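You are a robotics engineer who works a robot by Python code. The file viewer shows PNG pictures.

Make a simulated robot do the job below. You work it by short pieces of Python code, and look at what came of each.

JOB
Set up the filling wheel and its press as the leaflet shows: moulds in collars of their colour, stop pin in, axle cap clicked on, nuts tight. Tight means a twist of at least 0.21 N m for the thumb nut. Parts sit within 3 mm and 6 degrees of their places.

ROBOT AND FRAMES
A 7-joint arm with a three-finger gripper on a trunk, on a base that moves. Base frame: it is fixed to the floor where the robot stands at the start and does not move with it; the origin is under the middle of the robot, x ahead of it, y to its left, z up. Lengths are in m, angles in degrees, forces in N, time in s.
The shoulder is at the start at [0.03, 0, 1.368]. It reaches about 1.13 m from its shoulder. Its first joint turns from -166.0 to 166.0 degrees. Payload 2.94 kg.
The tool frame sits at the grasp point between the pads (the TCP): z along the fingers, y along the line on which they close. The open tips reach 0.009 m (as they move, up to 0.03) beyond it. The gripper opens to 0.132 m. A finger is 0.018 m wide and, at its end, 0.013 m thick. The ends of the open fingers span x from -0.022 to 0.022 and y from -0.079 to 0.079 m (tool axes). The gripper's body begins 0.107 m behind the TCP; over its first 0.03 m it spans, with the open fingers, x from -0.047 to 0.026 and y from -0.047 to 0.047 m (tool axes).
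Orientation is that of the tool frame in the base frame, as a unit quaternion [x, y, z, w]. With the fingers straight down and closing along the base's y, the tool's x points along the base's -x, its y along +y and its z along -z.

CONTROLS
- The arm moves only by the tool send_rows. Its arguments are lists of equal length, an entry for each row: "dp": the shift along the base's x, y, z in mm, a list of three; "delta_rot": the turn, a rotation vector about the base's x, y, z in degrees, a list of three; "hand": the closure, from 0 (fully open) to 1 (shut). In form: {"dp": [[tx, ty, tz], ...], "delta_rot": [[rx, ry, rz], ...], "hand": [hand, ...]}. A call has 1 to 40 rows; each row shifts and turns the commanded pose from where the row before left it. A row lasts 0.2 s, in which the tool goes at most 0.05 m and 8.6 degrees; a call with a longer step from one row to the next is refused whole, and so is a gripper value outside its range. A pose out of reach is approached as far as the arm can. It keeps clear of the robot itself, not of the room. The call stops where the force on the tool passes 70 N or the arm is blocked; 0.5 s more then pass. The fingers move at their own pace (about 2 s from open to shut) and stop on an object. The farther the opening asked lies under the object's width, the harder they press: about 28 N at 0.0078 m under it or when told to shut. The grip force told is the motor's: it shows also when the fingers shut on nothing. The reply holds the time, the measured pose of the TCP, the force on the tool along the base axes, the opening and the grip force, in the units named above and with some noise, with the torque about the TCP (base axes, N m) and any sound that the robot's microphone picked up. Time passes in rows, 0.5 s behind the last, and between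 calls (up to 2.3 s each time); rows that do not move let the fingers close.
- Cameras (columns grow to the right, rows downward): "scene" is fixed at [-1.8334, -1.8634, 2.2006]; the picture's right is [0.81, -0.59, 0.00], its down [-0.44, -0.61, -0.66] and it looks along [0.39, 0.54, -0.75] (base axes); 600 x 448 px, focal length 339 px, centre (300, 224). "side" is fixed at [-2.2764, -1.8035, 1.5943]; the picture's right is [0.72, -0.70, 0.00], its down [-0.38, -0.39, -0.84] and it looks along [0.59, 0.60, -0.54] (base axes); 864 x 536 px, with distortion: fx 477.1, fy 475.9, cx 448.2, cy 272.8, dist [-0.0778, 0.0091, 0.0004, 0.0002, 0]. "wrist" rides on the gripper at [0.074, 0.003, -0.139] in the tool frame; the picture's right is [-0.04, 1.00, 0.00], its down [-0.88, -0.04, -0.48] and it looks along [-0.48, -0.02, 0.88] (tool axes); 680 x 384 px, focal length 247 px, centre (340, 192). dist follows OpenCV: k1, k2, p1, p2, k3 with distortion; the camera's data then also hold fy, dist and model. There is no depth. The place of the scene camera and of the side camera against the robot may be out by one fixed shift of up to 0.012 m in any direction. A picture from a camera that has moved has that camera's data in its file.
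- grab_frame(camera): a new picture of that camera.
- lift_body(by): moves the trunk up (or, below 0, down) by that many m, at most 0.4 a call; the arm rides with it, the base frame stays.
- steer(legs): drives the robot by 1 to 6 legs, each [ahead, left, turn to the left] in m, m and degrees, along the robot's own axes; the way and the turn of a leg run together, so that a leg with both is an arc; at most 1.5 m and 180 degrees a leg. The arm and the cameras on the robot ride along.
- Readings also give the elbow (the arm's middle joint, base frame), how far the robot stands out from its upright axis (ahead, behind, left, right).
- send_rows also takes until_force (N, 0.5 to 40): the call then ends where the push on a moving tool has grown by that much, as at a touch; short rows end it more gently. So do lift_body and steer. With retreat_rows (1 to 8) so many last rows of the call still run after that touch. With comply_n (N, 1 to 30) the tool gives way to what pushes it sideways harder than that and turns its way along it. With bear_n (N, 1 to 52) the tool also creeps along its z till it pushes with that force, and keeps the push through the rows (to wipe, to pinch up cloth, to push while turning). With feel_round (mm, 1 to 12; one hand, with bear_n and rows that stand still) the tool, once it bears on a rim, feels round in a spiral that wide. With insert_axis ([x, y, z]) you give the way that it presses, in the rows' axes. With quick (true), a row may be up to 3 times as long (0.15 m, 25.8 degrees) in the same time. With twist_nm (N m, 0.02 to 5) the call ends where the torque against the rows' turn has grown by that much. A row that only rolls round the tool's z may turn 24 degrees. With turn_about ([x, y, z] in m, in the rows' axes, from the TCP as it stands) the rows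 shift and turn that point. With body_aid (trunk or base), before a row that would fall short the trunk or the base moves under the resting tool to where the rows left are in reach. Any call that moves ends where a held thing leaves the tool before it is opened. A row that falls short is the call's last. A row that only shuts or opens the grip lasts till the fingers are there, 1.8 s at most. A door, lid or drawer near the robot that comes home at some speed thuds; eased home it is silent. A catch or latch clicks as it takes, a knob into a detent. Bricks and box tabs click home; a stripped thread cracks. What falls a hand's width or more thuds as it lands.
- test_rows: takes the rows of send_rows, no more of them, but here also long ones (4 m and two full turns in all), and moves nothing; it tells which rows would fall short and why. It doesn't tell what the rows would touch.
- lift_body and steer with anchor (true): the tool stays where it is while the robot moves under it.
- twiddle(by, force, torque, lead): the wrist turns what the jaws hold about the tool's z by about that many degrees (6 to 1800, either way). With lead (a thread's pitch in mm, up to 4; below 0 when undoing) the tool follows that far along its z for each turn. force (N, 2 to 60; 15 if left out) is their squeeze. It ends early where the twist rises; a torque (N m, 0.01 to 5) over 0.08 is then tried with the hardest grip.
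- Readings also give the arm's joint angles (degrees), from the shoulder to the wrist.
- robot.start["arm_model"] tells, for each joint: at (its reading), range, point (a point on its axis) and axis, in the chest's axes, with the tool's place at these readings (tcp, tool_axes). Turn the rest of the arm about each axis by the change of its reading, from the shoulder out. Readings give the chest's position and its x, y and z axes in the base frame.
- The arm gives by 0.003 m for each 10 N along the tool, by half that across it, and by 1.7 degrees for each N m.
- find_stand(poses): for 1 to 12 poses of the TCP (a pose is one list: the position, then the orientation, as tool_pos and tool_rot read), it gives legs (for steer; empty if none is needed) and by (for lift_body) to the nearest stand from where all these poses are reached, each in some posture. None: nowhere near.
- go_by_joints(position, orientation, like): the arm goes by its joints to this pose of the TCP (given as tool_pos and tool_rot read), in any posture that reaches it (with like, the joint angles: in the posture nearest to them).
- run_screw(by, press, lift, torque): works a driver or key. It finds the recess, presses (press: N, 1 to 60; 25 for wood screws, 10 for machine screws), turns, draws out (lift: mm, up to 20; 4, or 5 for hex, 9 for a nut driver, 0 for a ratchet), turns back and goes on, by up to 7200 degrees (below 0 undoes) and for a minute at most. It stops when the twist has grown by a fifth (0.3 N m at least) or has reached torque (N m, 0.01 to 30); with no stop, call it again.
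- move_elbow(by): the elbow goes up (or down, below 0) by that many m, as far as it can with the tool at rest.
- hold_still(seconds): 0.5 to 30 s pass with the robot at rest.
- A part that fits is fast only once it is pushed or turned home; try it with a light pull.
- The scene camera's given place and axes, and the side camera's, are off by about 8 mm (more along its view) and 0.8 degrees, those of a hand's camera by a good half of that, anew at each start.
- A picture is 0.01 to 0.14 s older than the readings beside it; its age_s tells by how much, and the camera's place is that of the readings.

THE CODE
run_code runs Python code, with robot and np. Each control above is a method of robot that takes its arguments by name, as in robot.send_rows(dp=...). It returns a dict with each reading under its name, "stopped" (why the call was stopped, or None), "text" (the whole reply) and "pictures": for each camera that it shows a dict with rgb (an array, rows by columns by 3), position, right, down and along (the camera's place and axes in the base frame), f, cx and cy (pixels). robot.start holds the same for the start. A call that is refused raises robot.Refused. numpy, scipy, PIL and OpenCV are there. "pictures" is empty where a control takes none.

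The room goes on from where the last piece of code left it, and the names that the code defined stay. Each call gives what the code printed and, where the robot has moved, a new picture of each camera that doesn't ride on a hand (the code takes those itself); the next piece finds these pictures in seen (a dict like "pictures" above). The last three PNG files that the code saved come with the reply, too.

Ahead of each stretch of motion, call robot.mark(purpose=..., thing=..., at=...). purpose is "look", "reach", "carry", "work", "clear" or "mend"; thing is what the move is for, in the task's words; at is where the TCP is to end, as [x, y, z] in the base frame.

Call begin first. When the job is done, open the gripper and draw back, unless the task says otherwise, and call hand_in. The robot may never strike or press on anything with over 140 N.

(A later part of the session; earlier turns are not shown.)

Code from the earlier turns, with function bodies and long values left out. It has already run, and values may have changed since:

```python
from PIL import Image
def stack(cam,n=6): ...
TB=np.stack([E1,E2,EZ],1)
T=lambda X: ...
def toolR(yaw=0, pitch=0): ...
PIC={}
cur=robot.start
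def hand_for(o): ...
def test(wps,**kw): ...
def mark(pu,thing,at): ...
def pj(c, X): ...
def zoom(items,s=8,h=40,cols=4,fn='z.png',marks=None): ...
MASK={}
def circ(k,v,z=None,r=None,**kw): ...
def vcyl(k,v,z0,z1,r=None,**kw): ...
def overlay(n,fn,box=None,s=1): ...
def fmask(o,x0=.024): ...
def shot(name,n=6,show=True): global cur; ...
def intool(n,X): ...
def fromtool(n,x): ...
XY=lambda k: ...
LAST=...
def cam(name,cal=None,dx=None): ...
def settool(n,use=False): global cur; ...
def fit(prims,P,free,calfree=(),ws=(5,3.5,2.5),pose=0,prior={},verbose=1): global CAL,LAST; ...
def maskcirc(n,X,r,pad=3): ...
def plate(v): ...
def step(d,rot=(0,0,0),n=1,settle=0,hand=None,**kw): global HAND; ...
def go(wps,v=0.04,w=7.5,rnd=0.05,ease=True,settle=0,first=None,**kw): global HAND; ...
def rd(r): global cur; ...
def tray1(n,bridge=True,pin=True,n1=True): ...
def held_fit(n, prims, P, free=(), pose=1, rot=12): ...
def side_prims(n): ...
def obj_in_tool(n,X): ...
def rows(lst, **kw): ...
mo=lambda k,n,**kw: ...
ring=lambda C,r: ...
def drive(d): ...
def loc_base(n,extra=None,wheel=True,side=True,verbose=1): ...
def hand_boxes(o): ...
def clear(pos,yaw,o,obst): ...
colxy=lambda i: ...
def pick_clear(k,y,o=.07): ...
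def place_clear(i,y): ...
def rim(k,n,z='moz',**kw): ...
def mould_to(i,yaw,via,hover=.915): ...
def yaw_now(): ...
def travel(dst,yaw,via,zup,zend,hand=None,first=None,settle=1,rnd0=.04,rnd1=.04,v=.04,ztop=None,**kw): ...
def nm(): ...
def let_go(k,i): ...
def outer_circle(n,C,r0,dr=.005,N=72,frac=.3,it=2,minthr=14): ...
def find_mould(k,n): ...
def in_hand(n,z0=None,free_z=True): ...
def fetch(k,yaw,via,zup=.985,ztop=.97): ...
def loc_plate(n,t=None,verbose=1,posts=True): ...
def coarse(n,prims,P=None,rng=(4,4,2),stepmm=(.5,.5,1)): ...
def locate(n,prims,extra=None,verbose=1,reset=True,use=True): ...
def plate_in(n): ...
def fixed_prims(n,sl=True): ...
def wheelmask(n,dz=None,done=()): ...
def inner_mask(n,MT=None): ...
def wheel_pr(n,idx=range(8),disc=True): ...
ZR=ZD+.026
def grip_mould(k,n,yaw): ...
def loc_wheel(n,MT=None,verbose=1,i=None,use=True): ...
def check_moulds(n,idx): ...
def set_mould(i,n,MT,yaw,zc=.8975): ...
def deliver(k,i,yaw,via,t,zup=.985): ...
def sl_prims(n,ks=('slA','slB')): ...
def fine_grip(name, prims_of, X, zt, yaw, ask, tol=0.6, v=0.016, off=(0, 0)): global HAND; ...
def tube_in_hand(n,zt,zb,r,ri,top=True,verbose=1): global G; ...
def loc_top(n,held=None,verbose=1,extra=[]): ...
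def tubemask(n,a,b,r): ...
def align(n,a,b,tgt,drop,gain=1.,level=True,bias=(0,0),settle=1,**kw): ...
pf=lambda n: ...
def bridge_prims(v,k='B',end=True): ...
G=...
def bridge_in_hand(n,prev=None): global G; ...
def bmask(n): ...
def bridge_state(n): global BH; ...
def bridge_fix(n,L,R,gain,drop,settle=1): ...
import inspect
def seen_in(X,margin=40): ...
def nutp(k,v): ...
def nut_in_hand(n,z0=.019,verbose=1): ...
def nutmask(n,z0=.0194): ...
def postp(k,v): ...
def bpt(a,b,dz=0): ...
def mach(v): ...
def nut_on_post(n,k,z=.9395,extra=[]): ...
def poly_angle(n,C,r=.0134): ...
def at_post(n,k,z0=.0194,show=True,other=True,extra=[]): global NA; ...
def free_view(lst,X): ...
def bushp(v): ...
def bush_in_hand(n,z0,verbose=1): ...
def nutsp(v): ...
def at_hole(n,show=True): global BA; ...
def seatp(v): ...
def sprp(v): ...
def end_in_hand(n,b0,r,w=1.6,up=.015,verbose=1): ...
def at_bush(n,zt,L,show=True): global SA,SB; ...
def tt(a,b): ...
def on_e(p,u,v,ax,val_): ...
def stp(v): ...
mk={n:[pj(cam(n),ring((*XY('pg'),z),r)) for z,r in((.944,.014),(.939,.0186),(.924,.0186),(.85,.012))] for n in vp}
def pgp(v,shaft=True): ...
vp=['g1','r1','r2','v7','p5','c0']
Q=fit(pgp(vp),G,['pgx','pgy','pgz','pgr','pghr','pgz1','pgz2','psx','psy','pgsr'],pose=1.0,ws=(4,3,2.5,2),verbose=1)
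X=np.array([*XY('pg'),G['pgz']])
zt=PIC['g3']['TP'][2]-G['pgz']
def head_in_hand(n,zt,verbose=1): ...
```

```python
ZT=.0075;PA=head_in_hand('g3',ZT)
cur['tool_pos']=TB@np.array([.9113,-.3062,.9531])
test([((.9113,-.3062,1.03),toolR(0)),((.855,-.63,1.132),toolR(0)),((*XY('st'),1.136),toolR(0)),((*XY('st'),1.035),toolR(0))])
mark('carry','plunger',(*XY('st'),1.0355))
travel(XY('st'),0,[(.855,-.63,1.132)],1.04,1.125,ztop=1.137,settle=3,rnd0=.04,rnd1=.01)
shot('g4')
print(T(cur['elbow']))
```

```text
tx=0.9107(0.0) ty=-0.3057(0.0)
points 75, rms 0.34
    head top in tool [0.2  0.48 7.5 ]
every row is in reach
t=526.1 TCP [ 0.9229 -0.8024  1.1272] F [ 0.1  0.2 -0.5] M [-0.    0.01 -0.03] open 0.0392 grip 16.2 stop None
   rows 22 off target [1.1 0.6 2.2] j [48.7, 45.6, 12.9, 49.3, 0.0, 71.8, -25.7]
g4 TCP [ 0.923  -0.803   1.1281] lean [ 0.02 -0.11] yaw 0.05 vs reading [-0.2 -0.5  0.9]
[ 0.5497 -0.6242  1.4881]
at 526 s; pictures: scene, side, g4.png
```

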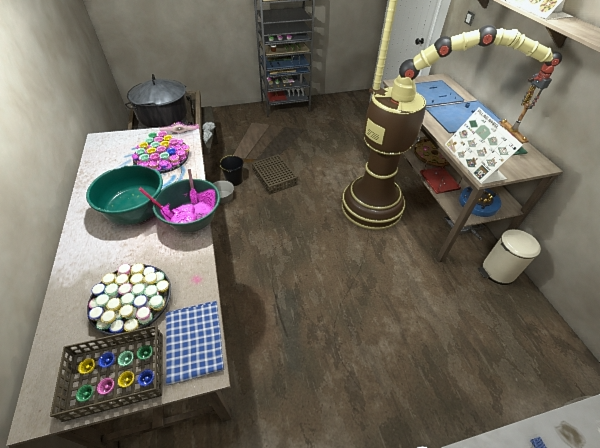

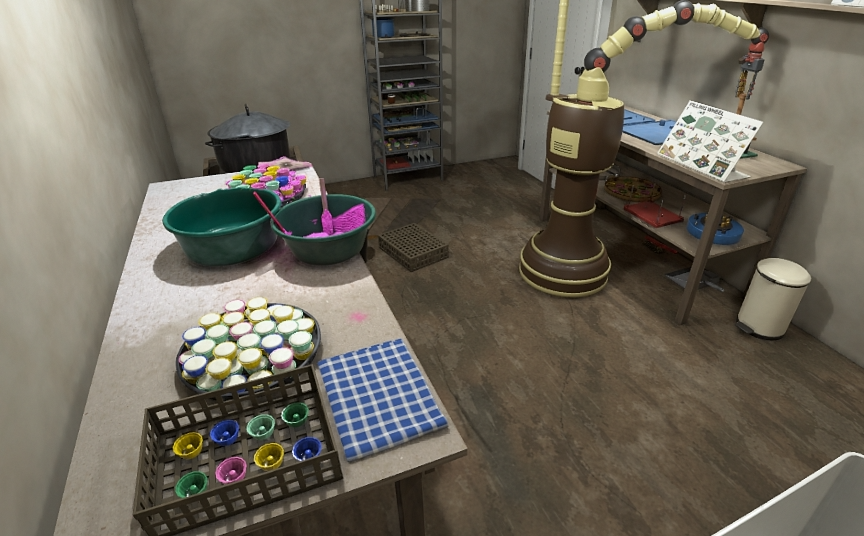

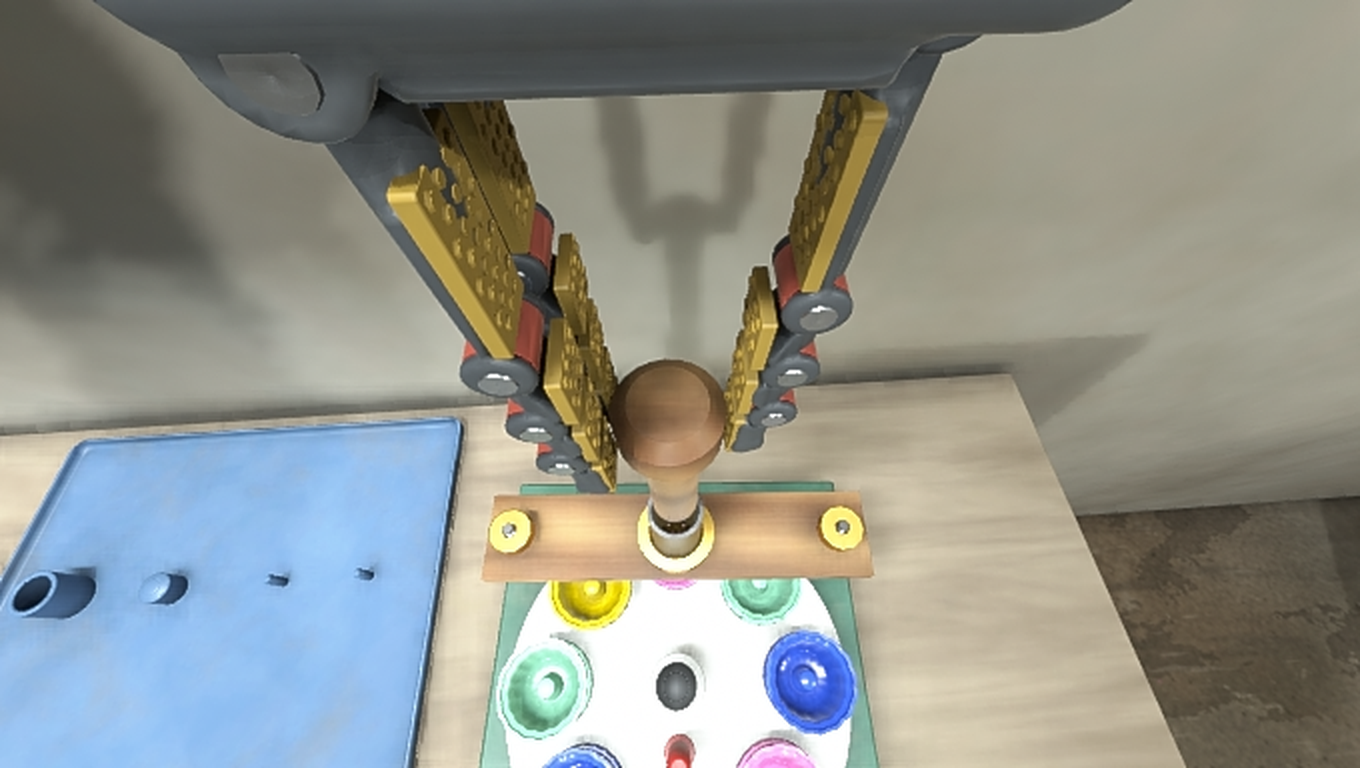

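```python
def plmask(n): return maskcirc(n,[fromtool(n,(0,0,.012)),fromtool(n,(0,0,.029))],.021,2)|maskcirc(n,[fromtool(n,(0,0,.03)),fromtool(n,(0,0,.1275))],.0125,1)
def loc_spring(n):
    MASK[n]=fmask(PIC[n]['open'])|plmask(n)
    locate(n,mach([n])[1:]+nutsp([n])+[circ('bs',[n],r='bur',n=72,side='near',lim=-.3),circ('st',[n],r='sprri',n=48,side='near',lim=.1,wmax=2)],verbose=2)
loc_spring('g4');L0=LAST['g4']
PA=head_in_hand('g4',ZT)
PB=end_in_hand('g4',np.array([.0002,.0003,ZT+.120]),.0119,w=2.5,up=.04)
Bb=fromtool('g4',PB);A=fromtool('g4',PA);print('tip',Bb,'off',((Bb[:2]-XY('st'))*1000).round(2),'lean',np.degrees((Bb-A)[:2]/.12).round(2))
zoom([('g4',676,515)],s=16,h=30,cols=1,fn='z.png',marks={'g4':LAST['g4']+L0})
zoom([('g4',676,515)],s=16,h=30,cols=1,fn='z2.png')
```

```text
e+1/g4:38:0.73 end+1/g4:12:0.87 e-1/g4:28:0.46 end-1/g4:11:0.37 pL/g4:36:0.41 pR/g4:36:0.41 bs/g4:43:0.27 st/g4:23:0.28
{'g4': [0.52, 0.26, -0.37, 0.01, -0.02, -0.04]}
g4 located TCP [ 0.9235 -0.8027  1.1277] lean [ 0.04 -0.1 ] yaw 0.01
tx=0.9234(0.0) ty=-0.8023(0.0)
points 77, rms 0.34
    head top in tool [0.16 0.46 7.5 ]
bx=0.9242(0.1) by=-0.8031(0.1)
points 32, rms 0.24
    end in tool [ -0.55  -0.16 127.5 ]
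tip [ 0.9242 -0.8031  1.0002] off [ 2.37 -0.05] lean [ 0.37 -0.39]
at 526 s; pictures: z.png, z2.png
```

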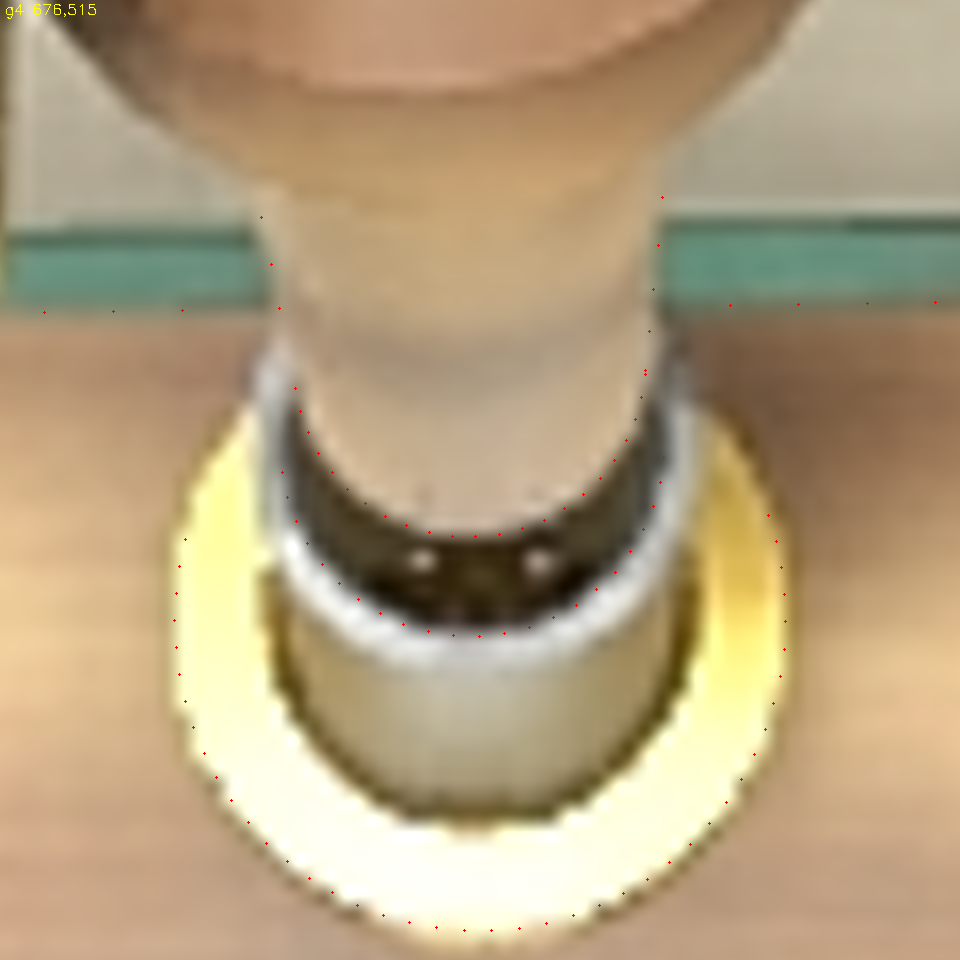

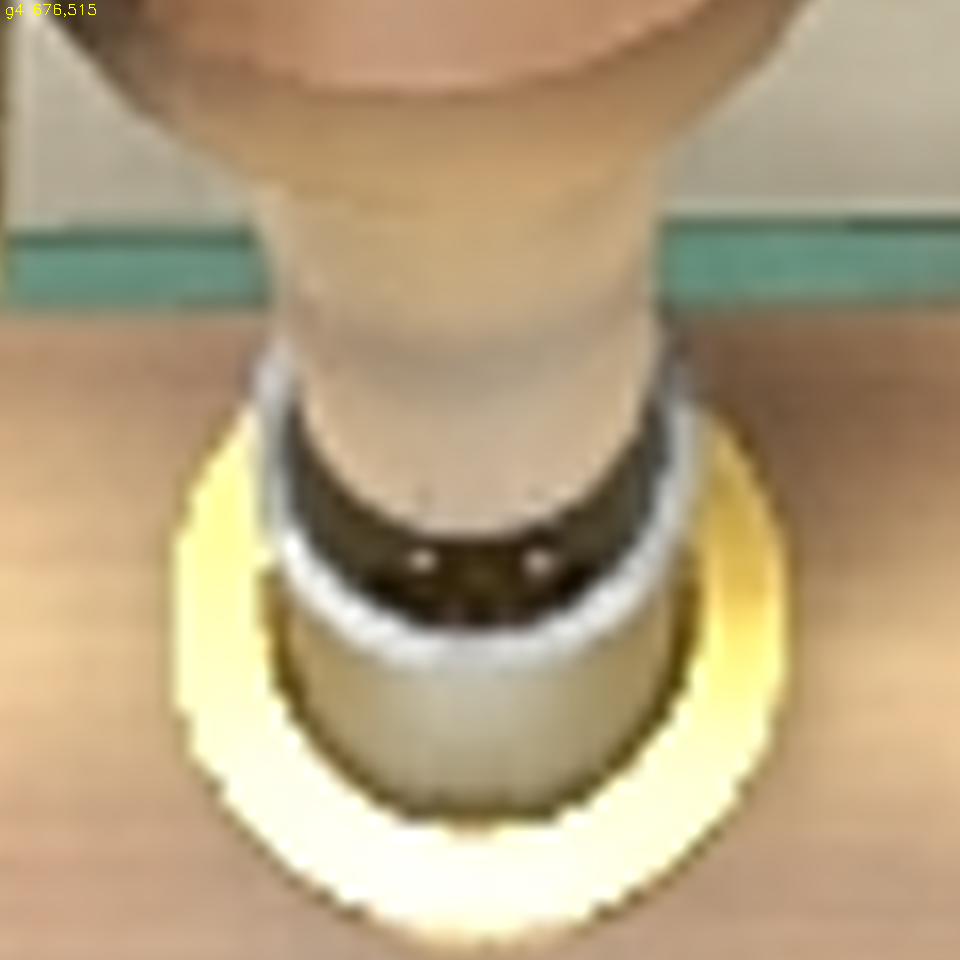

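```python
PB=np.array([-.0002,-.00016,.1275])
align('g4',PA,PB,XY('st'),8,gain=.8,settle=1)
def at_spring(n,show=True):
    shot(n,show=False);loc_spring(n);L0=LAST[n]
    Bb=fromtool(n,PB);A=fromtool(n,PA);print('tip',Bb,'off',((Bb[:2]-XY('st'))*1000).round(2),'lean',np.degrees((Bb-A)[:2]/.12).round(2))
    if show: zoom([(n,676,500)],s=10,h=45,cols=1,fn='z.png',marks={n:L0+[pj(cam(n),ring(Bb,.0119))]})
    return Bb
Bb=at_spring('g5')
```

```text
end at [ 0.9238 -0.8031  1.0003] off [ 2.02 -0.05] lean [ 0.21 -0.39] -> shift [-1.25 -0.66] rot [ 0.39  0.21 -0.  ]
t=526.9 TCP [ 0.9214 -0.8028  1.1178] F [-0.1  0.1 -0.6] M [-0.03  0.02 -0.02] open 0.0392 grip 16.2 stop None
g5 TCP [ 0.9195 -0.8031  1.117 ] lean [-0.06  0.6 ] yaw -0.02 vs reading [-1.8  0.4 -0.8]
e+1/g5:34:0.43 end+1/g5:12:0.71 e-1/g5:28:0.46 end-1/g5:11:0.45 pL/g5:36:0.37 pR/g5:36:0.31 bs/g5:43:0.26 st/g5:13:0.23
{'g5': [1.87, -0.2, 0.93, -0.01, -0.05, 0.0]}
g5 located TCP [ 0.9215 -0.8033  1.118 ] lean [-0.01  0.59] yaw -0.02
tip [ 0.9217 -0.8022  0.9905] off [-0.13  0.87] lean [0.16 0.29]
at 527 s; pictures: scene, side, z.png
```

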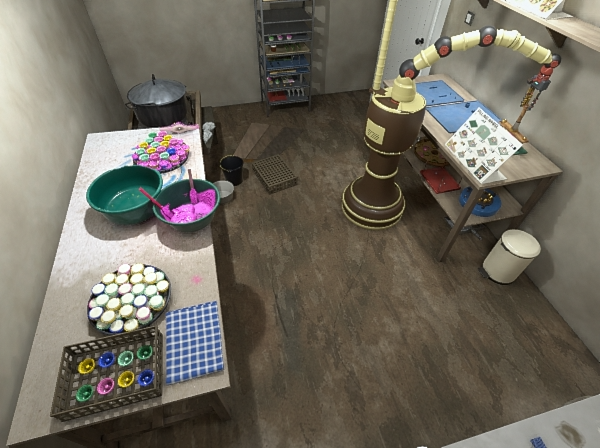

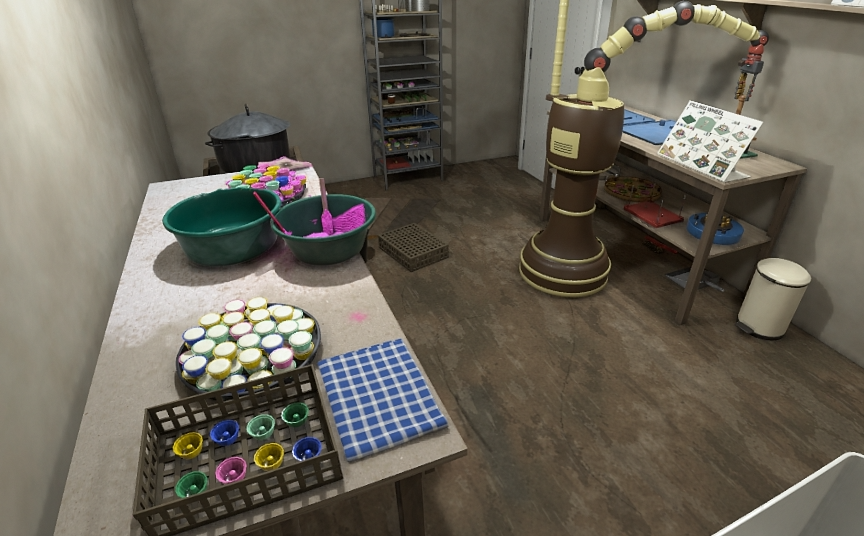

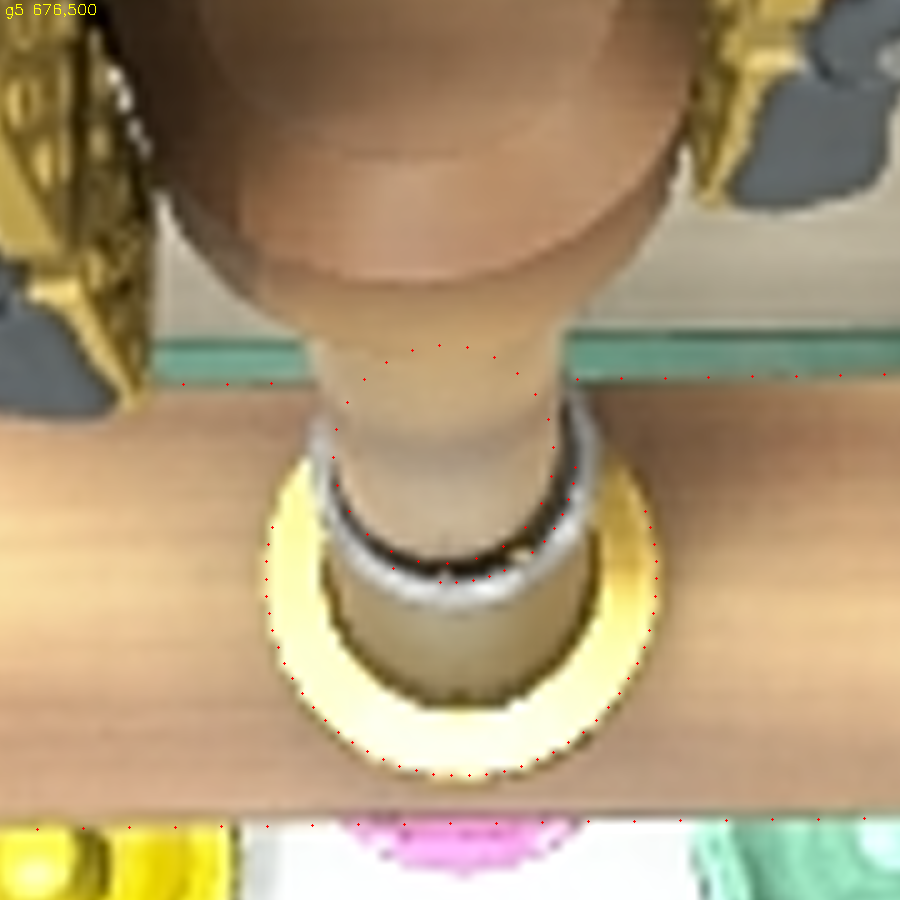

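```python
r=rows([((0.05,-0.35,0),1,(-0.2,0.05,0)),((0,0,0),1),((0,0,-8),3),((-0.3,0,-70),14),((0,0,-8),4)],until_force=5)
Bb=at_spring('g6')
```

```text
t=532.1 TCP [ 0.9216 -0.8042  1.0374] F [-0.5 -0.7  0.4] M [-0.09 -0.08 -0.02] open 0.0392 grip 16.6 stop stopped in row 23: the force on the tool changed by as much as was asked; the commanded pose now lies on the row's line, as far along as the tool got
g6 TCP [ 0.9223 -0.8042  1.0367] lean [-0.11  0.  ] yaw -0.05 vs reading [ 0.6 -0.2 -0.7]
e+1/g6:39:0.75 end+1/g6:9:0.62 e-1/g6:16:1.34 end-1/g6:11:0.57 pL/g6:36:0.83 pR/g6:36:0.40 bs/g6:43:0.27
{'g6': [-0.08, 0.53, -0.14, -0.02, 0.03, -0.0]}
g6 located TCP [ 0.9221 -0.8037  1.0366] lean [-0.13 -0.02] yaw -0.05
tip [ 0.922  -0.8039  0.9091] off [ 0.22 -0.82] lean [ 0.04 -0.31]
at 532 s; pictures: scene, side, z.png
```

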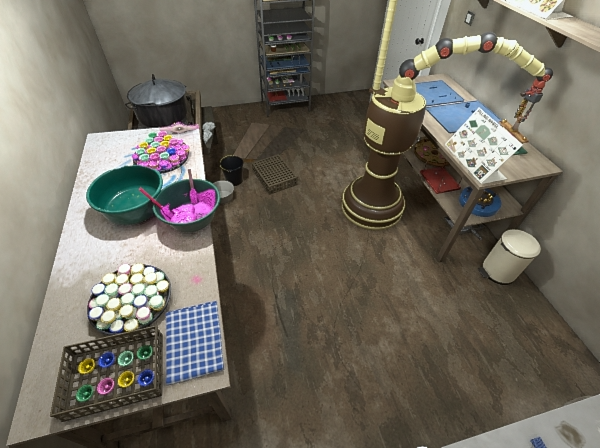

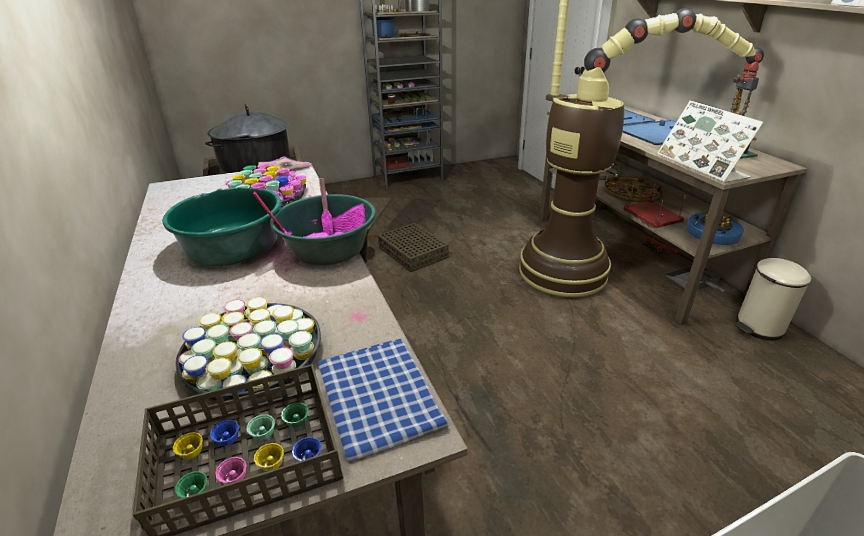

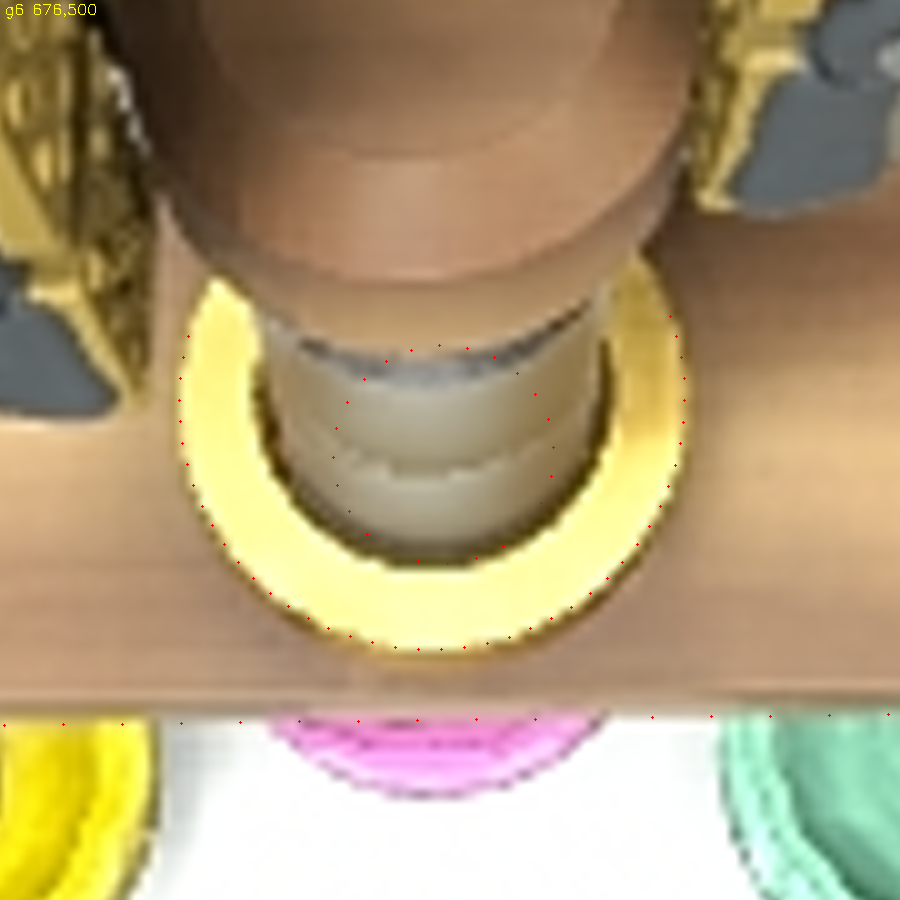

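```python
mark('clear','plunger',(0.80,-0.77,1.12))
step((0,0,0),hand=hand_for(0.058))
p0=T(cur['tool_pos'])
go([((p0[0],p0[1],1.098),toolR(0)),((0.80,-0.77,1.12),toolR(0),0.0)],rnd=.025,settle=2)
shot('f1')
```

```text
t=533.0 TCP [ 0.9214 -0.8044  1.0372] F [0.5 0.  0.2] M [ 0.   -0.01 -0.01] open 0.0582 grip 0.0 stop None
t=535.1 TCP [ 0.8005 -0.7706  1.1188] F [ 0.2  0.2 -0.2] M [-0.02  0.    0.01] open 0.131 grip 0.0 stop None
   rows 10 off target [ 0.5 -0.6 -1.2] j [50.7, 23.4, 24.2, 74.5, 0.2, 57.6, -27.9]
f1 TCP [ 0.7991 -0.769   1.118 ] lean [0.23 0.1 ] yaw 0.04 vs reading [-0.7  2.1 -0.8]
at 535 s; pictures: scene, side, f1.png
```

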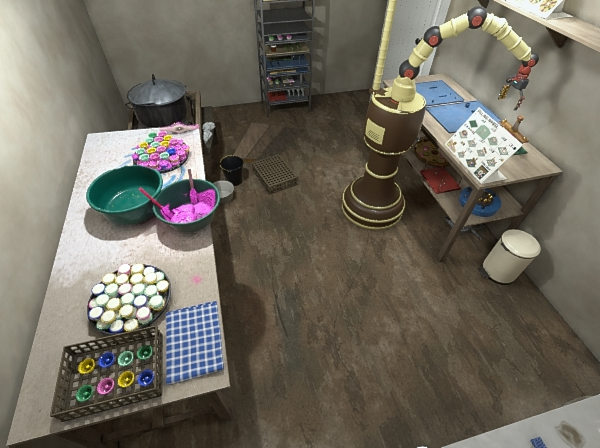

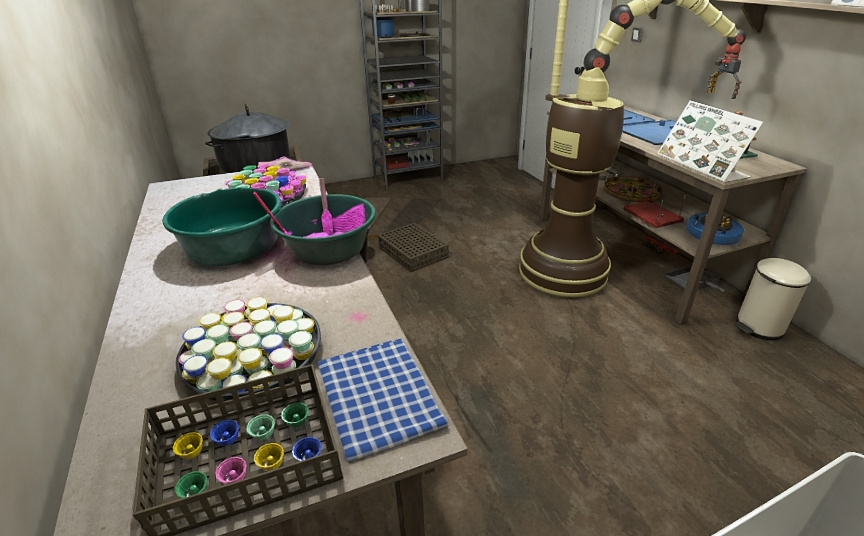

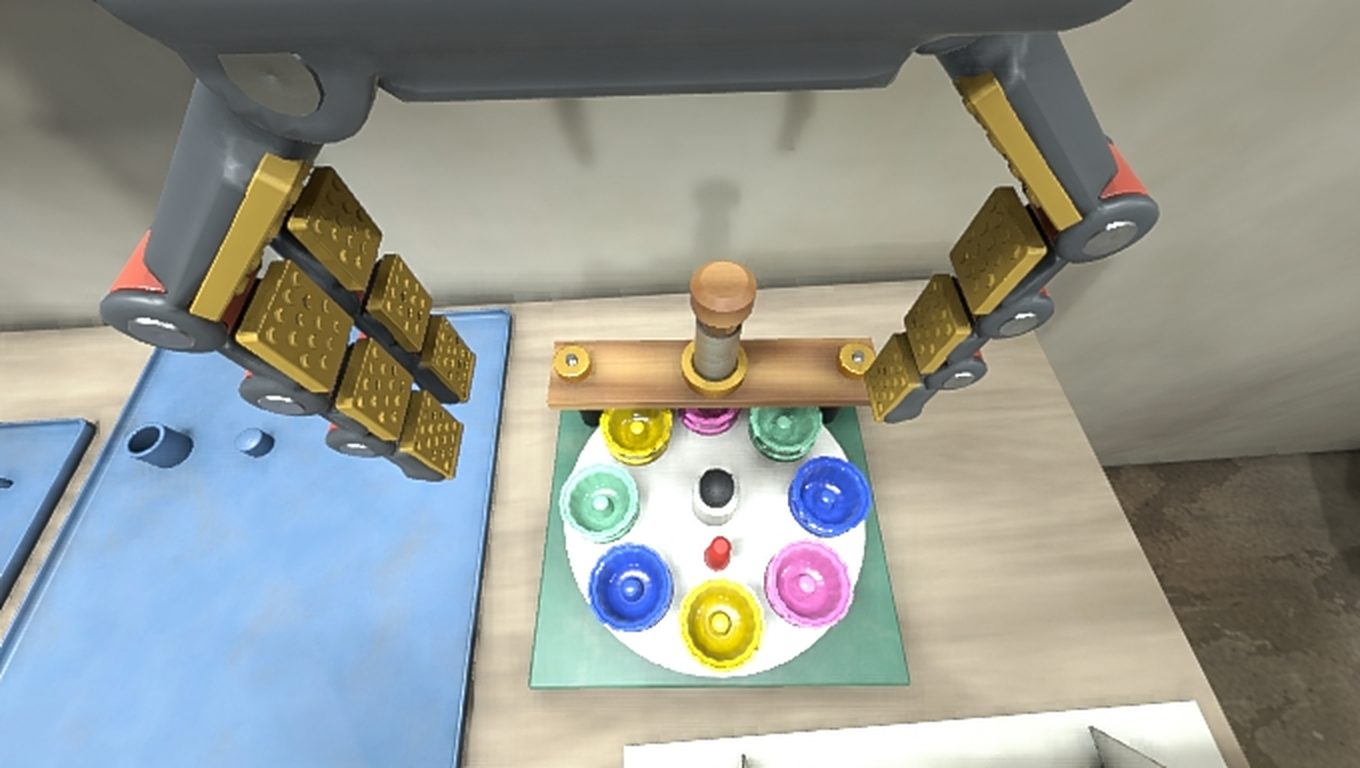

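```python
n='f1';MASK[n]=fmask(PIC[n]['open'])
pm=maskcirc(n,[(*XY('st'),1.028),(*XY('st'),1.007)],.021,2)|maskcirc(n,[(*XY('st'),1.0),(*XY('st'),.934)],.0165,1)
pl_=plate([n]);pl_=[pl_[0],dict(pl_[2],rng=(.04,.6)),dict(pl_[3],rng=(.04,.6))]
locate(n,mach([n])[1:]+nutsp([n])+pl_+[circ('bs',[n],r='bur',n=72,side='near',lim=-.2)],pm,verbose=2);L0=LAST[n]
Q=dict(G);Q.update(pgx=G['stx'],pgy=G['sty'],pgz=1.028)
Q=fit([circ('pg',[n],n=32,thr=3),circ('pg',[n],z=lambda P:P['pgz']-.0051,r='pghr',n=48,thr=3),circ('pg',[n],z=lambda P:P['pgz']-.0211,r='pghr',n=48,side='near',lim=.3,thr=3)],Q,['pgx','pgy','pgz'],ws=(4,3,2.5),verbose=2,prior={'pgx':(G['stx'],.001)})
print('plunger head off bush axis',((np.array([Q['pgx'],Q['pgy']])-XY('bs'))*1000).round(1),'top',Q['pgz'])
LAST[n]=L0+LAST[n]+[pj(cam(n),ring((*XY('st'),G['stz']),G['sprr']))]
overlay(n,'ov.png',box=(500,240,940,710),s=2)
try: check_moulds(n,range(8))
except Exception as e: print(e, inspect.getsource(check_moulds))
a=robot.start['pictures']['side']['rgb'];b=stack('side',4)['rgb'];Image.fromarray(np.vstack([a,b])).save('cmp.png')
```

```text
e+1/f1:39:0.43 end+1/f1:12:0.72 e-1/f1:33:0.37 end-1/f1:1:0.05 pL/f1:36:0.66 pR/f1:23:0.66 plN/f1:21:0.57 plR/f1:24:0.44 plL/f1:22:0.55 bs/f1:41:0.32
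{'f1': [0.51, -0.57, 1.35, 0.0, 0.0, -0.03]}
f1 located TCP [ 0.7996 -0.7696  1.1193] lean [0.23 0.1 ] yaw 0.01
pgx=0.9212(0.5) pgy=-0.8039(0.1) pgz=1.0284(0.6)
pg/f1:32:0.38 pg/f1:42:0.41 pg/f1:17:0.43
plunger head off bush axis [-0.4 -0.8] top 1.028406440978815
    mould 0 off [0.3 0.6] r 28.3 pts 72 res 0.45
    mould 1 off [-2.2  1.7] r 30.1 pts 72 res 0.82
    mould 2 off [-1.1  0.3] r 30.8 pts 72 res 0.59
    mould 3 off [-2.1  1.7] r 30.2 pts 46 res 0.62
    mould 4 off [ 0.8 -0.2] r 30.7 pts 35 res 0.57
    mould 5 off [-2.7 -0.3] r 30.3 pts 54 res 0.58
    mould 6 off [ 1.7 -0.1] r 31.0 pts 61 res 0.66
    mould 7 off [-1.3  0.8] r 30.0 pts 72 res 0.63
at 535 s; pictures: ov.png, cmp.png
```

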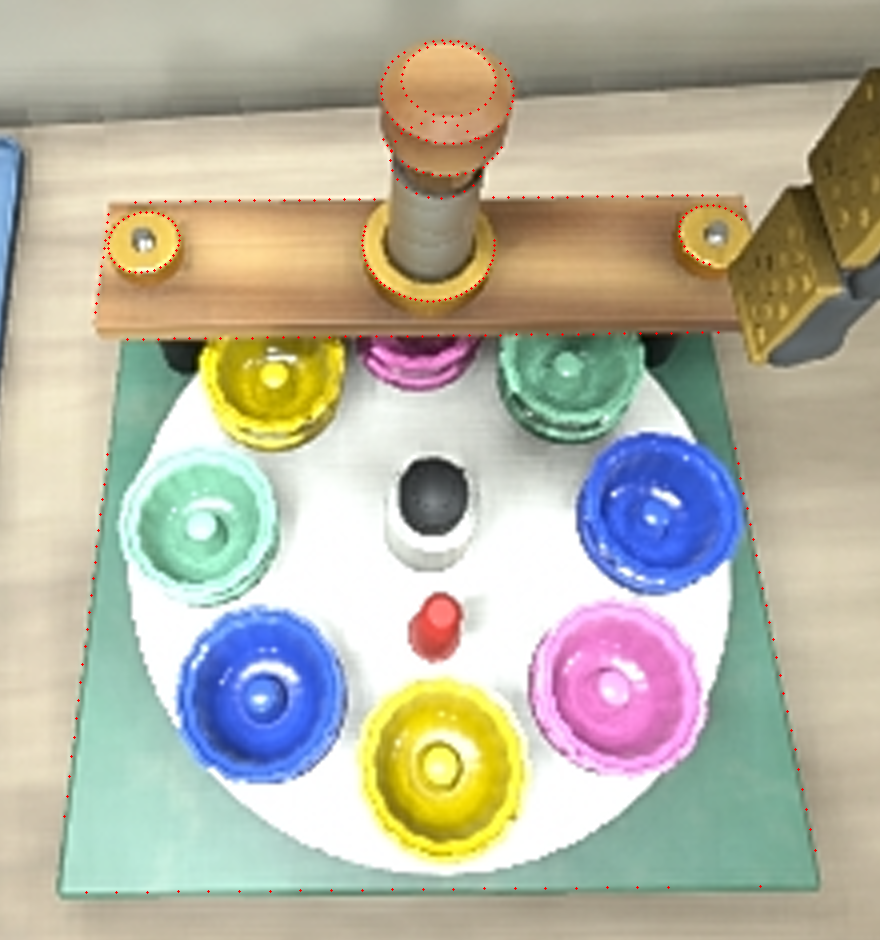

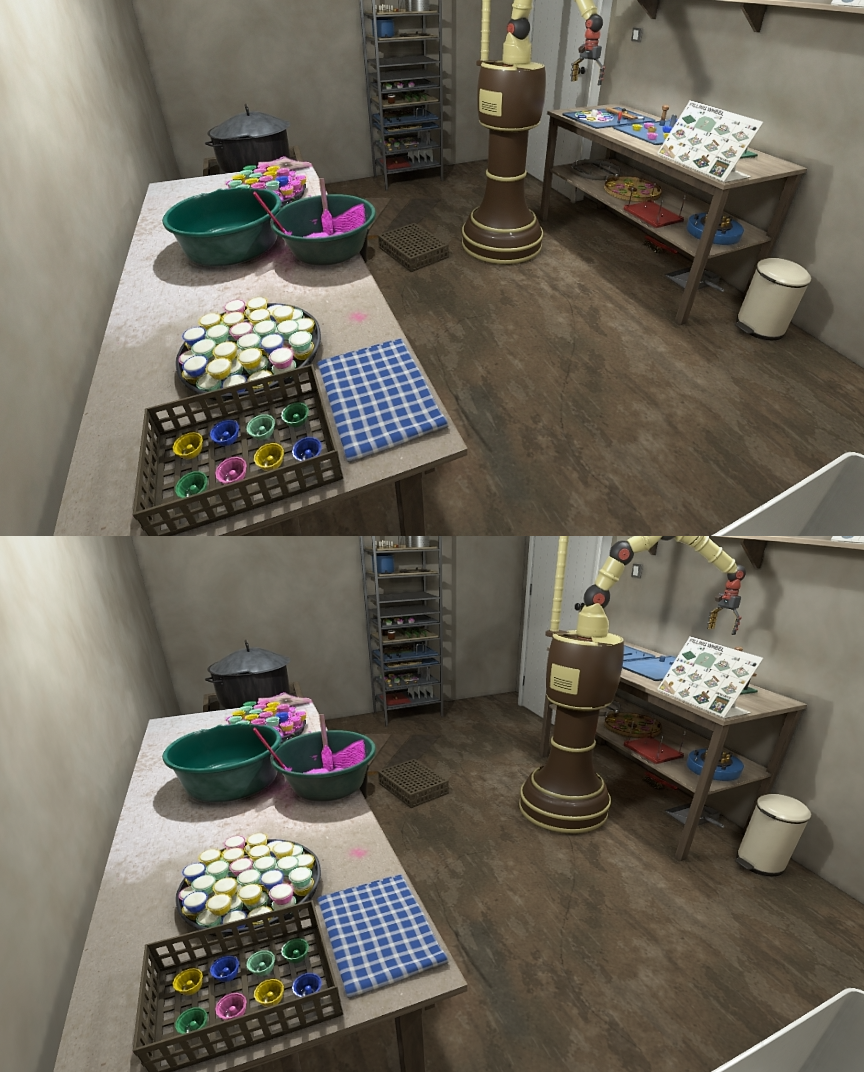

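```python
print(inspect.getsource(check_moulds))
for n,idx in (('n16',range(8)),('r4',range(8)),('g5',range(8)),('n15',range(8))):
    print(n)
    for j in idx:
        u=pj(cam(n),ring((*colxy(j),ZR),.031))
        if u.min()<8 or u[:,0].max()>1352 or u[:,1].max()>760 or colxy(j)[0]>.88: continue
        try: check_moulds(n,[j])
        except Exception as e: print('   ',j,'n/a')
mk={n:[pj(cam(n),ring((*colxy(j),ZR),.0298)) for j in range(8)] for n in('f1','g5')}
zoom([('f1',715,540),('g5',678,660)],s=4,h=100,cols=2,fn='z.png',marks=mk)
```

```text
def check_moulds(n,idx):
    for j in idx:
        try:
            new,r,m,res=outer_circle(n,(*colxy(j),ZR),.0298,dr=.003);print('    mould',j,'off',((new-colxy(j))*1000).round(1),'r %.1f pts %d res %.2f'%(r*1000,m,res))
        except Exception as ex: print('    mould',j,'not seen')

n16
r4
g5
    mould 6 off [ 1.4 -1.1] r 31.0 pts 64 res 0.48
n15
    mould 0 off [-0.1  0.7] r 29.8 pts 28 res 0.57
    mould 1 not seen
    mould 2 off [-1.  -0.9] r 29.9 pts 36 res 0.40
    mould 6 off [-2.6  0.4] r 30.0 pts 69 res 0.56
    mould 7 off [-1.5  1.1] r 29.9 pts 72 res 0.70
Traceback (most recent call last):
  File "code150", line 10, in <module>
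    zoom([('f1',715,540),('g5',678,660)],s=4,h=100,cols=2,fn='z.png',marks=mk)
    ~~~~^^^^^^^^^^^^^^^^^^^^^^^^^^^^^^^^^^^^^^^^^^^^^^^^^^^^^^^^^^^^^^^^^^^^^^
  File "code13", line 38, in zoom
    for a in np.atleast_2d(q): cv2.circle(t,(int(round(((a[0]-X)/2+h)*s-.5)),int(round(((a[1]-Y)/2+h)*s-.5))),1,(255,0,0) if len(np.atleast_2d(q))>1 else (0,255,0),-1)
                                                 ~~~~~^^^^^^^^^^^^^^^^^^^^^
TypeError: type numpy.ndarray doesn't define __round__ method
at 535 s; pictures: none, as the robot has not moved
```

```python
print(np.shape(ring((0,0,0),.01)))
def rg(C,r,k=36): a=np.arange(k)*2*np.pi/k;return np.array(C)+r*np.stack([np.cos(a),np.sin(a),0*a],1)
mk={n:[pj(cam(n),rg((*colxy(j),ZR),.0298)) for j in range(8)] for n in('f1','n16','n15','r7')}
zoom([('f1',715,540)],s=7,h=85,cols=1,fn='z.png',marks=mk)
zoom([('n16',1030,560)],s=3,h=165,cols=1,fn='z2.png',marks=mk)
zoom([('n15',520,300)],s=4,h=130,cols=1,fn='z3.png',marks=mk)
```

```text
(536, 3, 864, 3)
at 535 s; pictures: z.png, z2.png, z3.png
```

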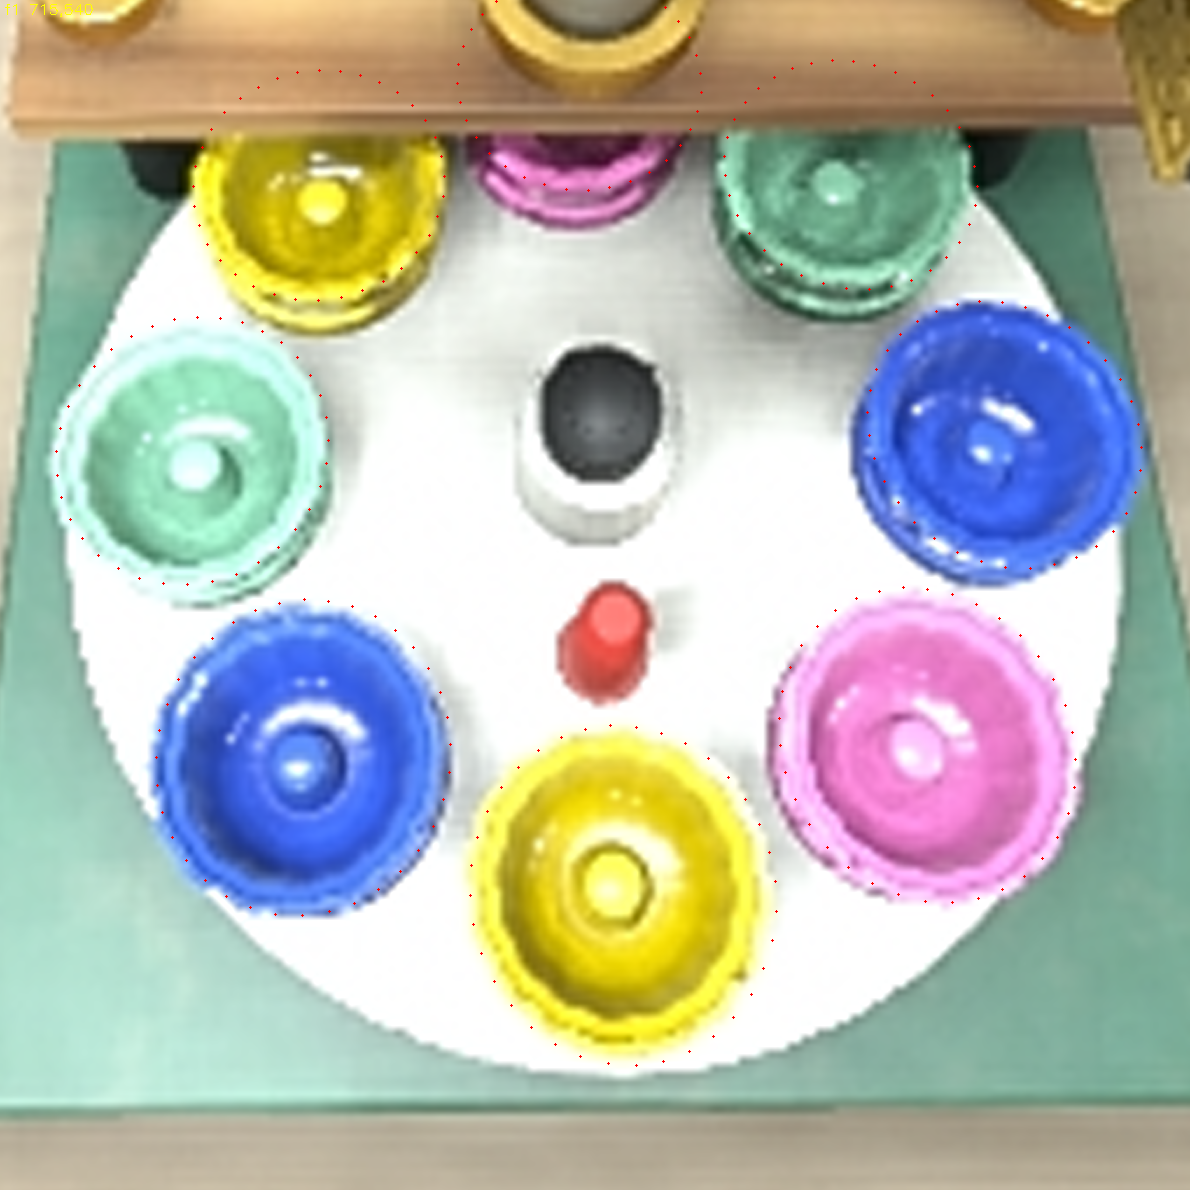

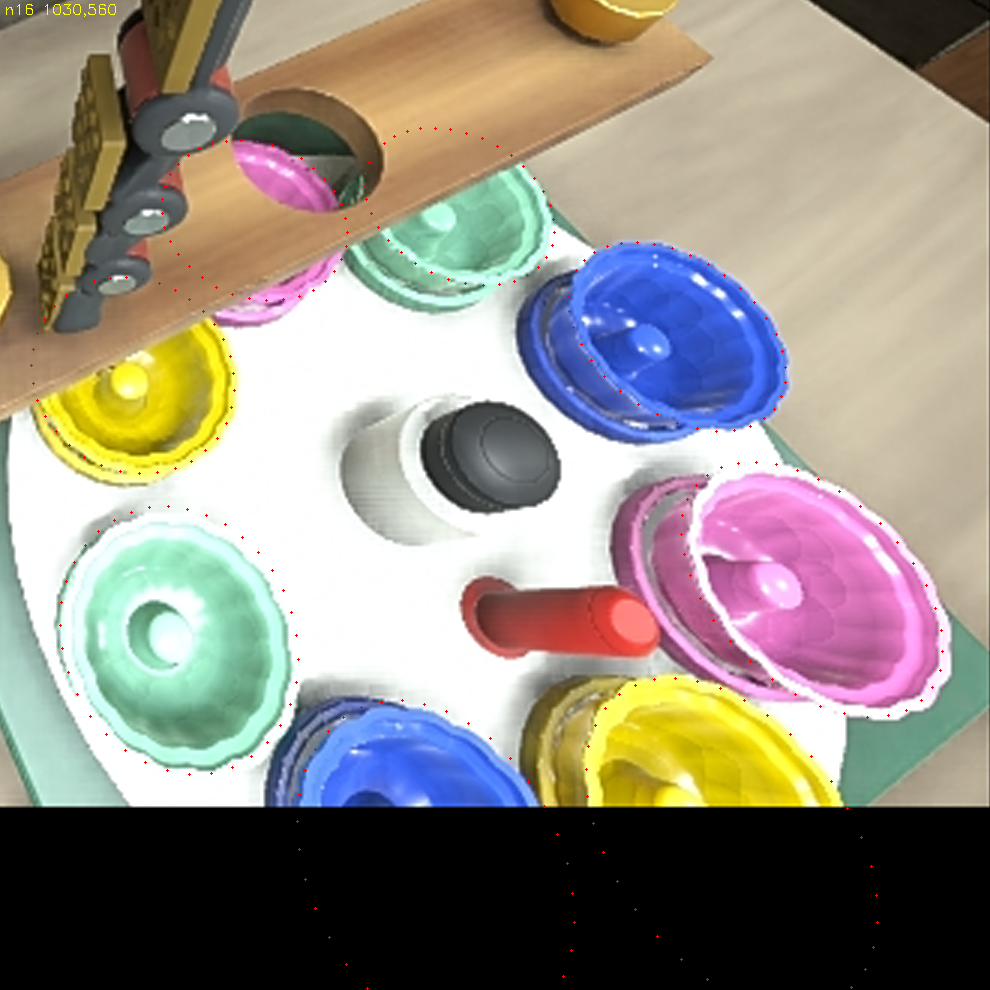

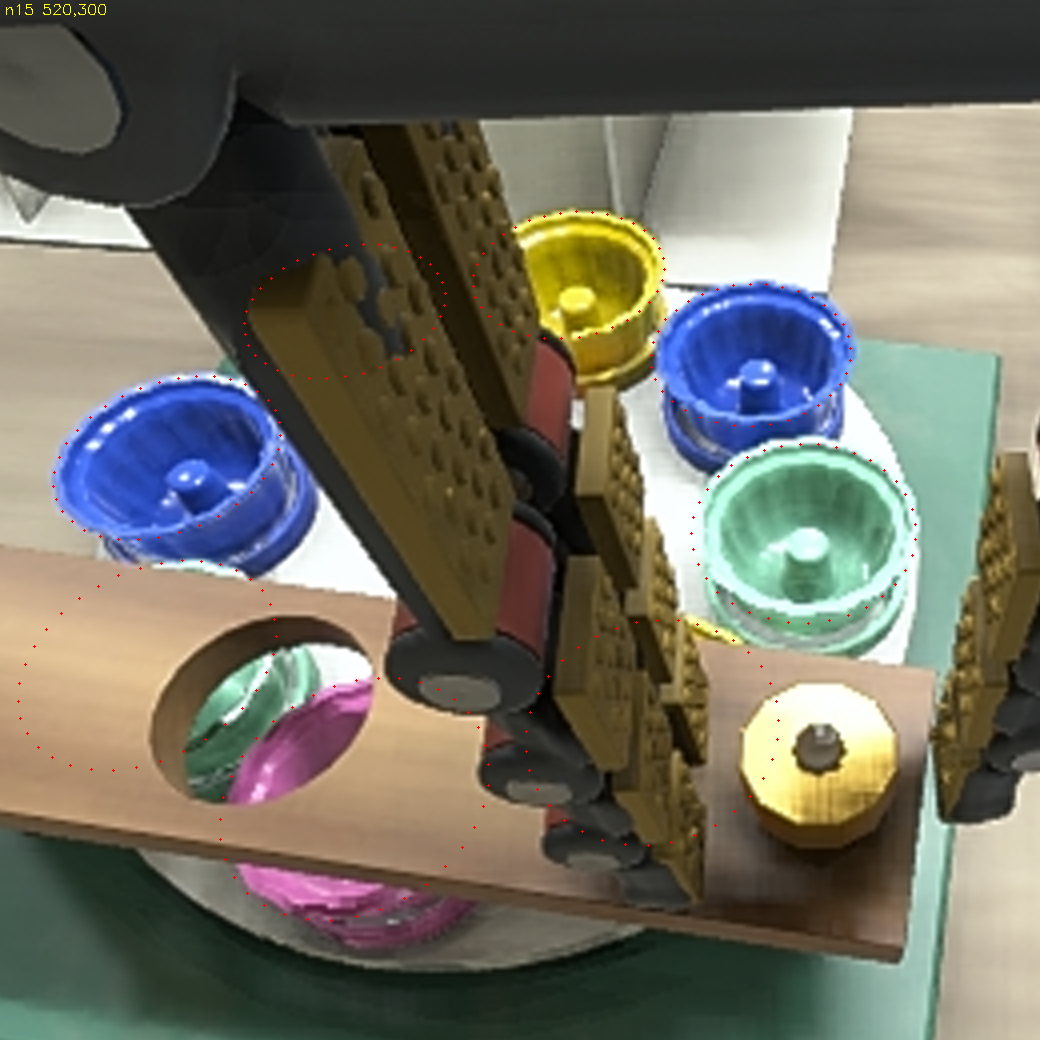

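Request:
hand_in()

```text
Handed in.
```

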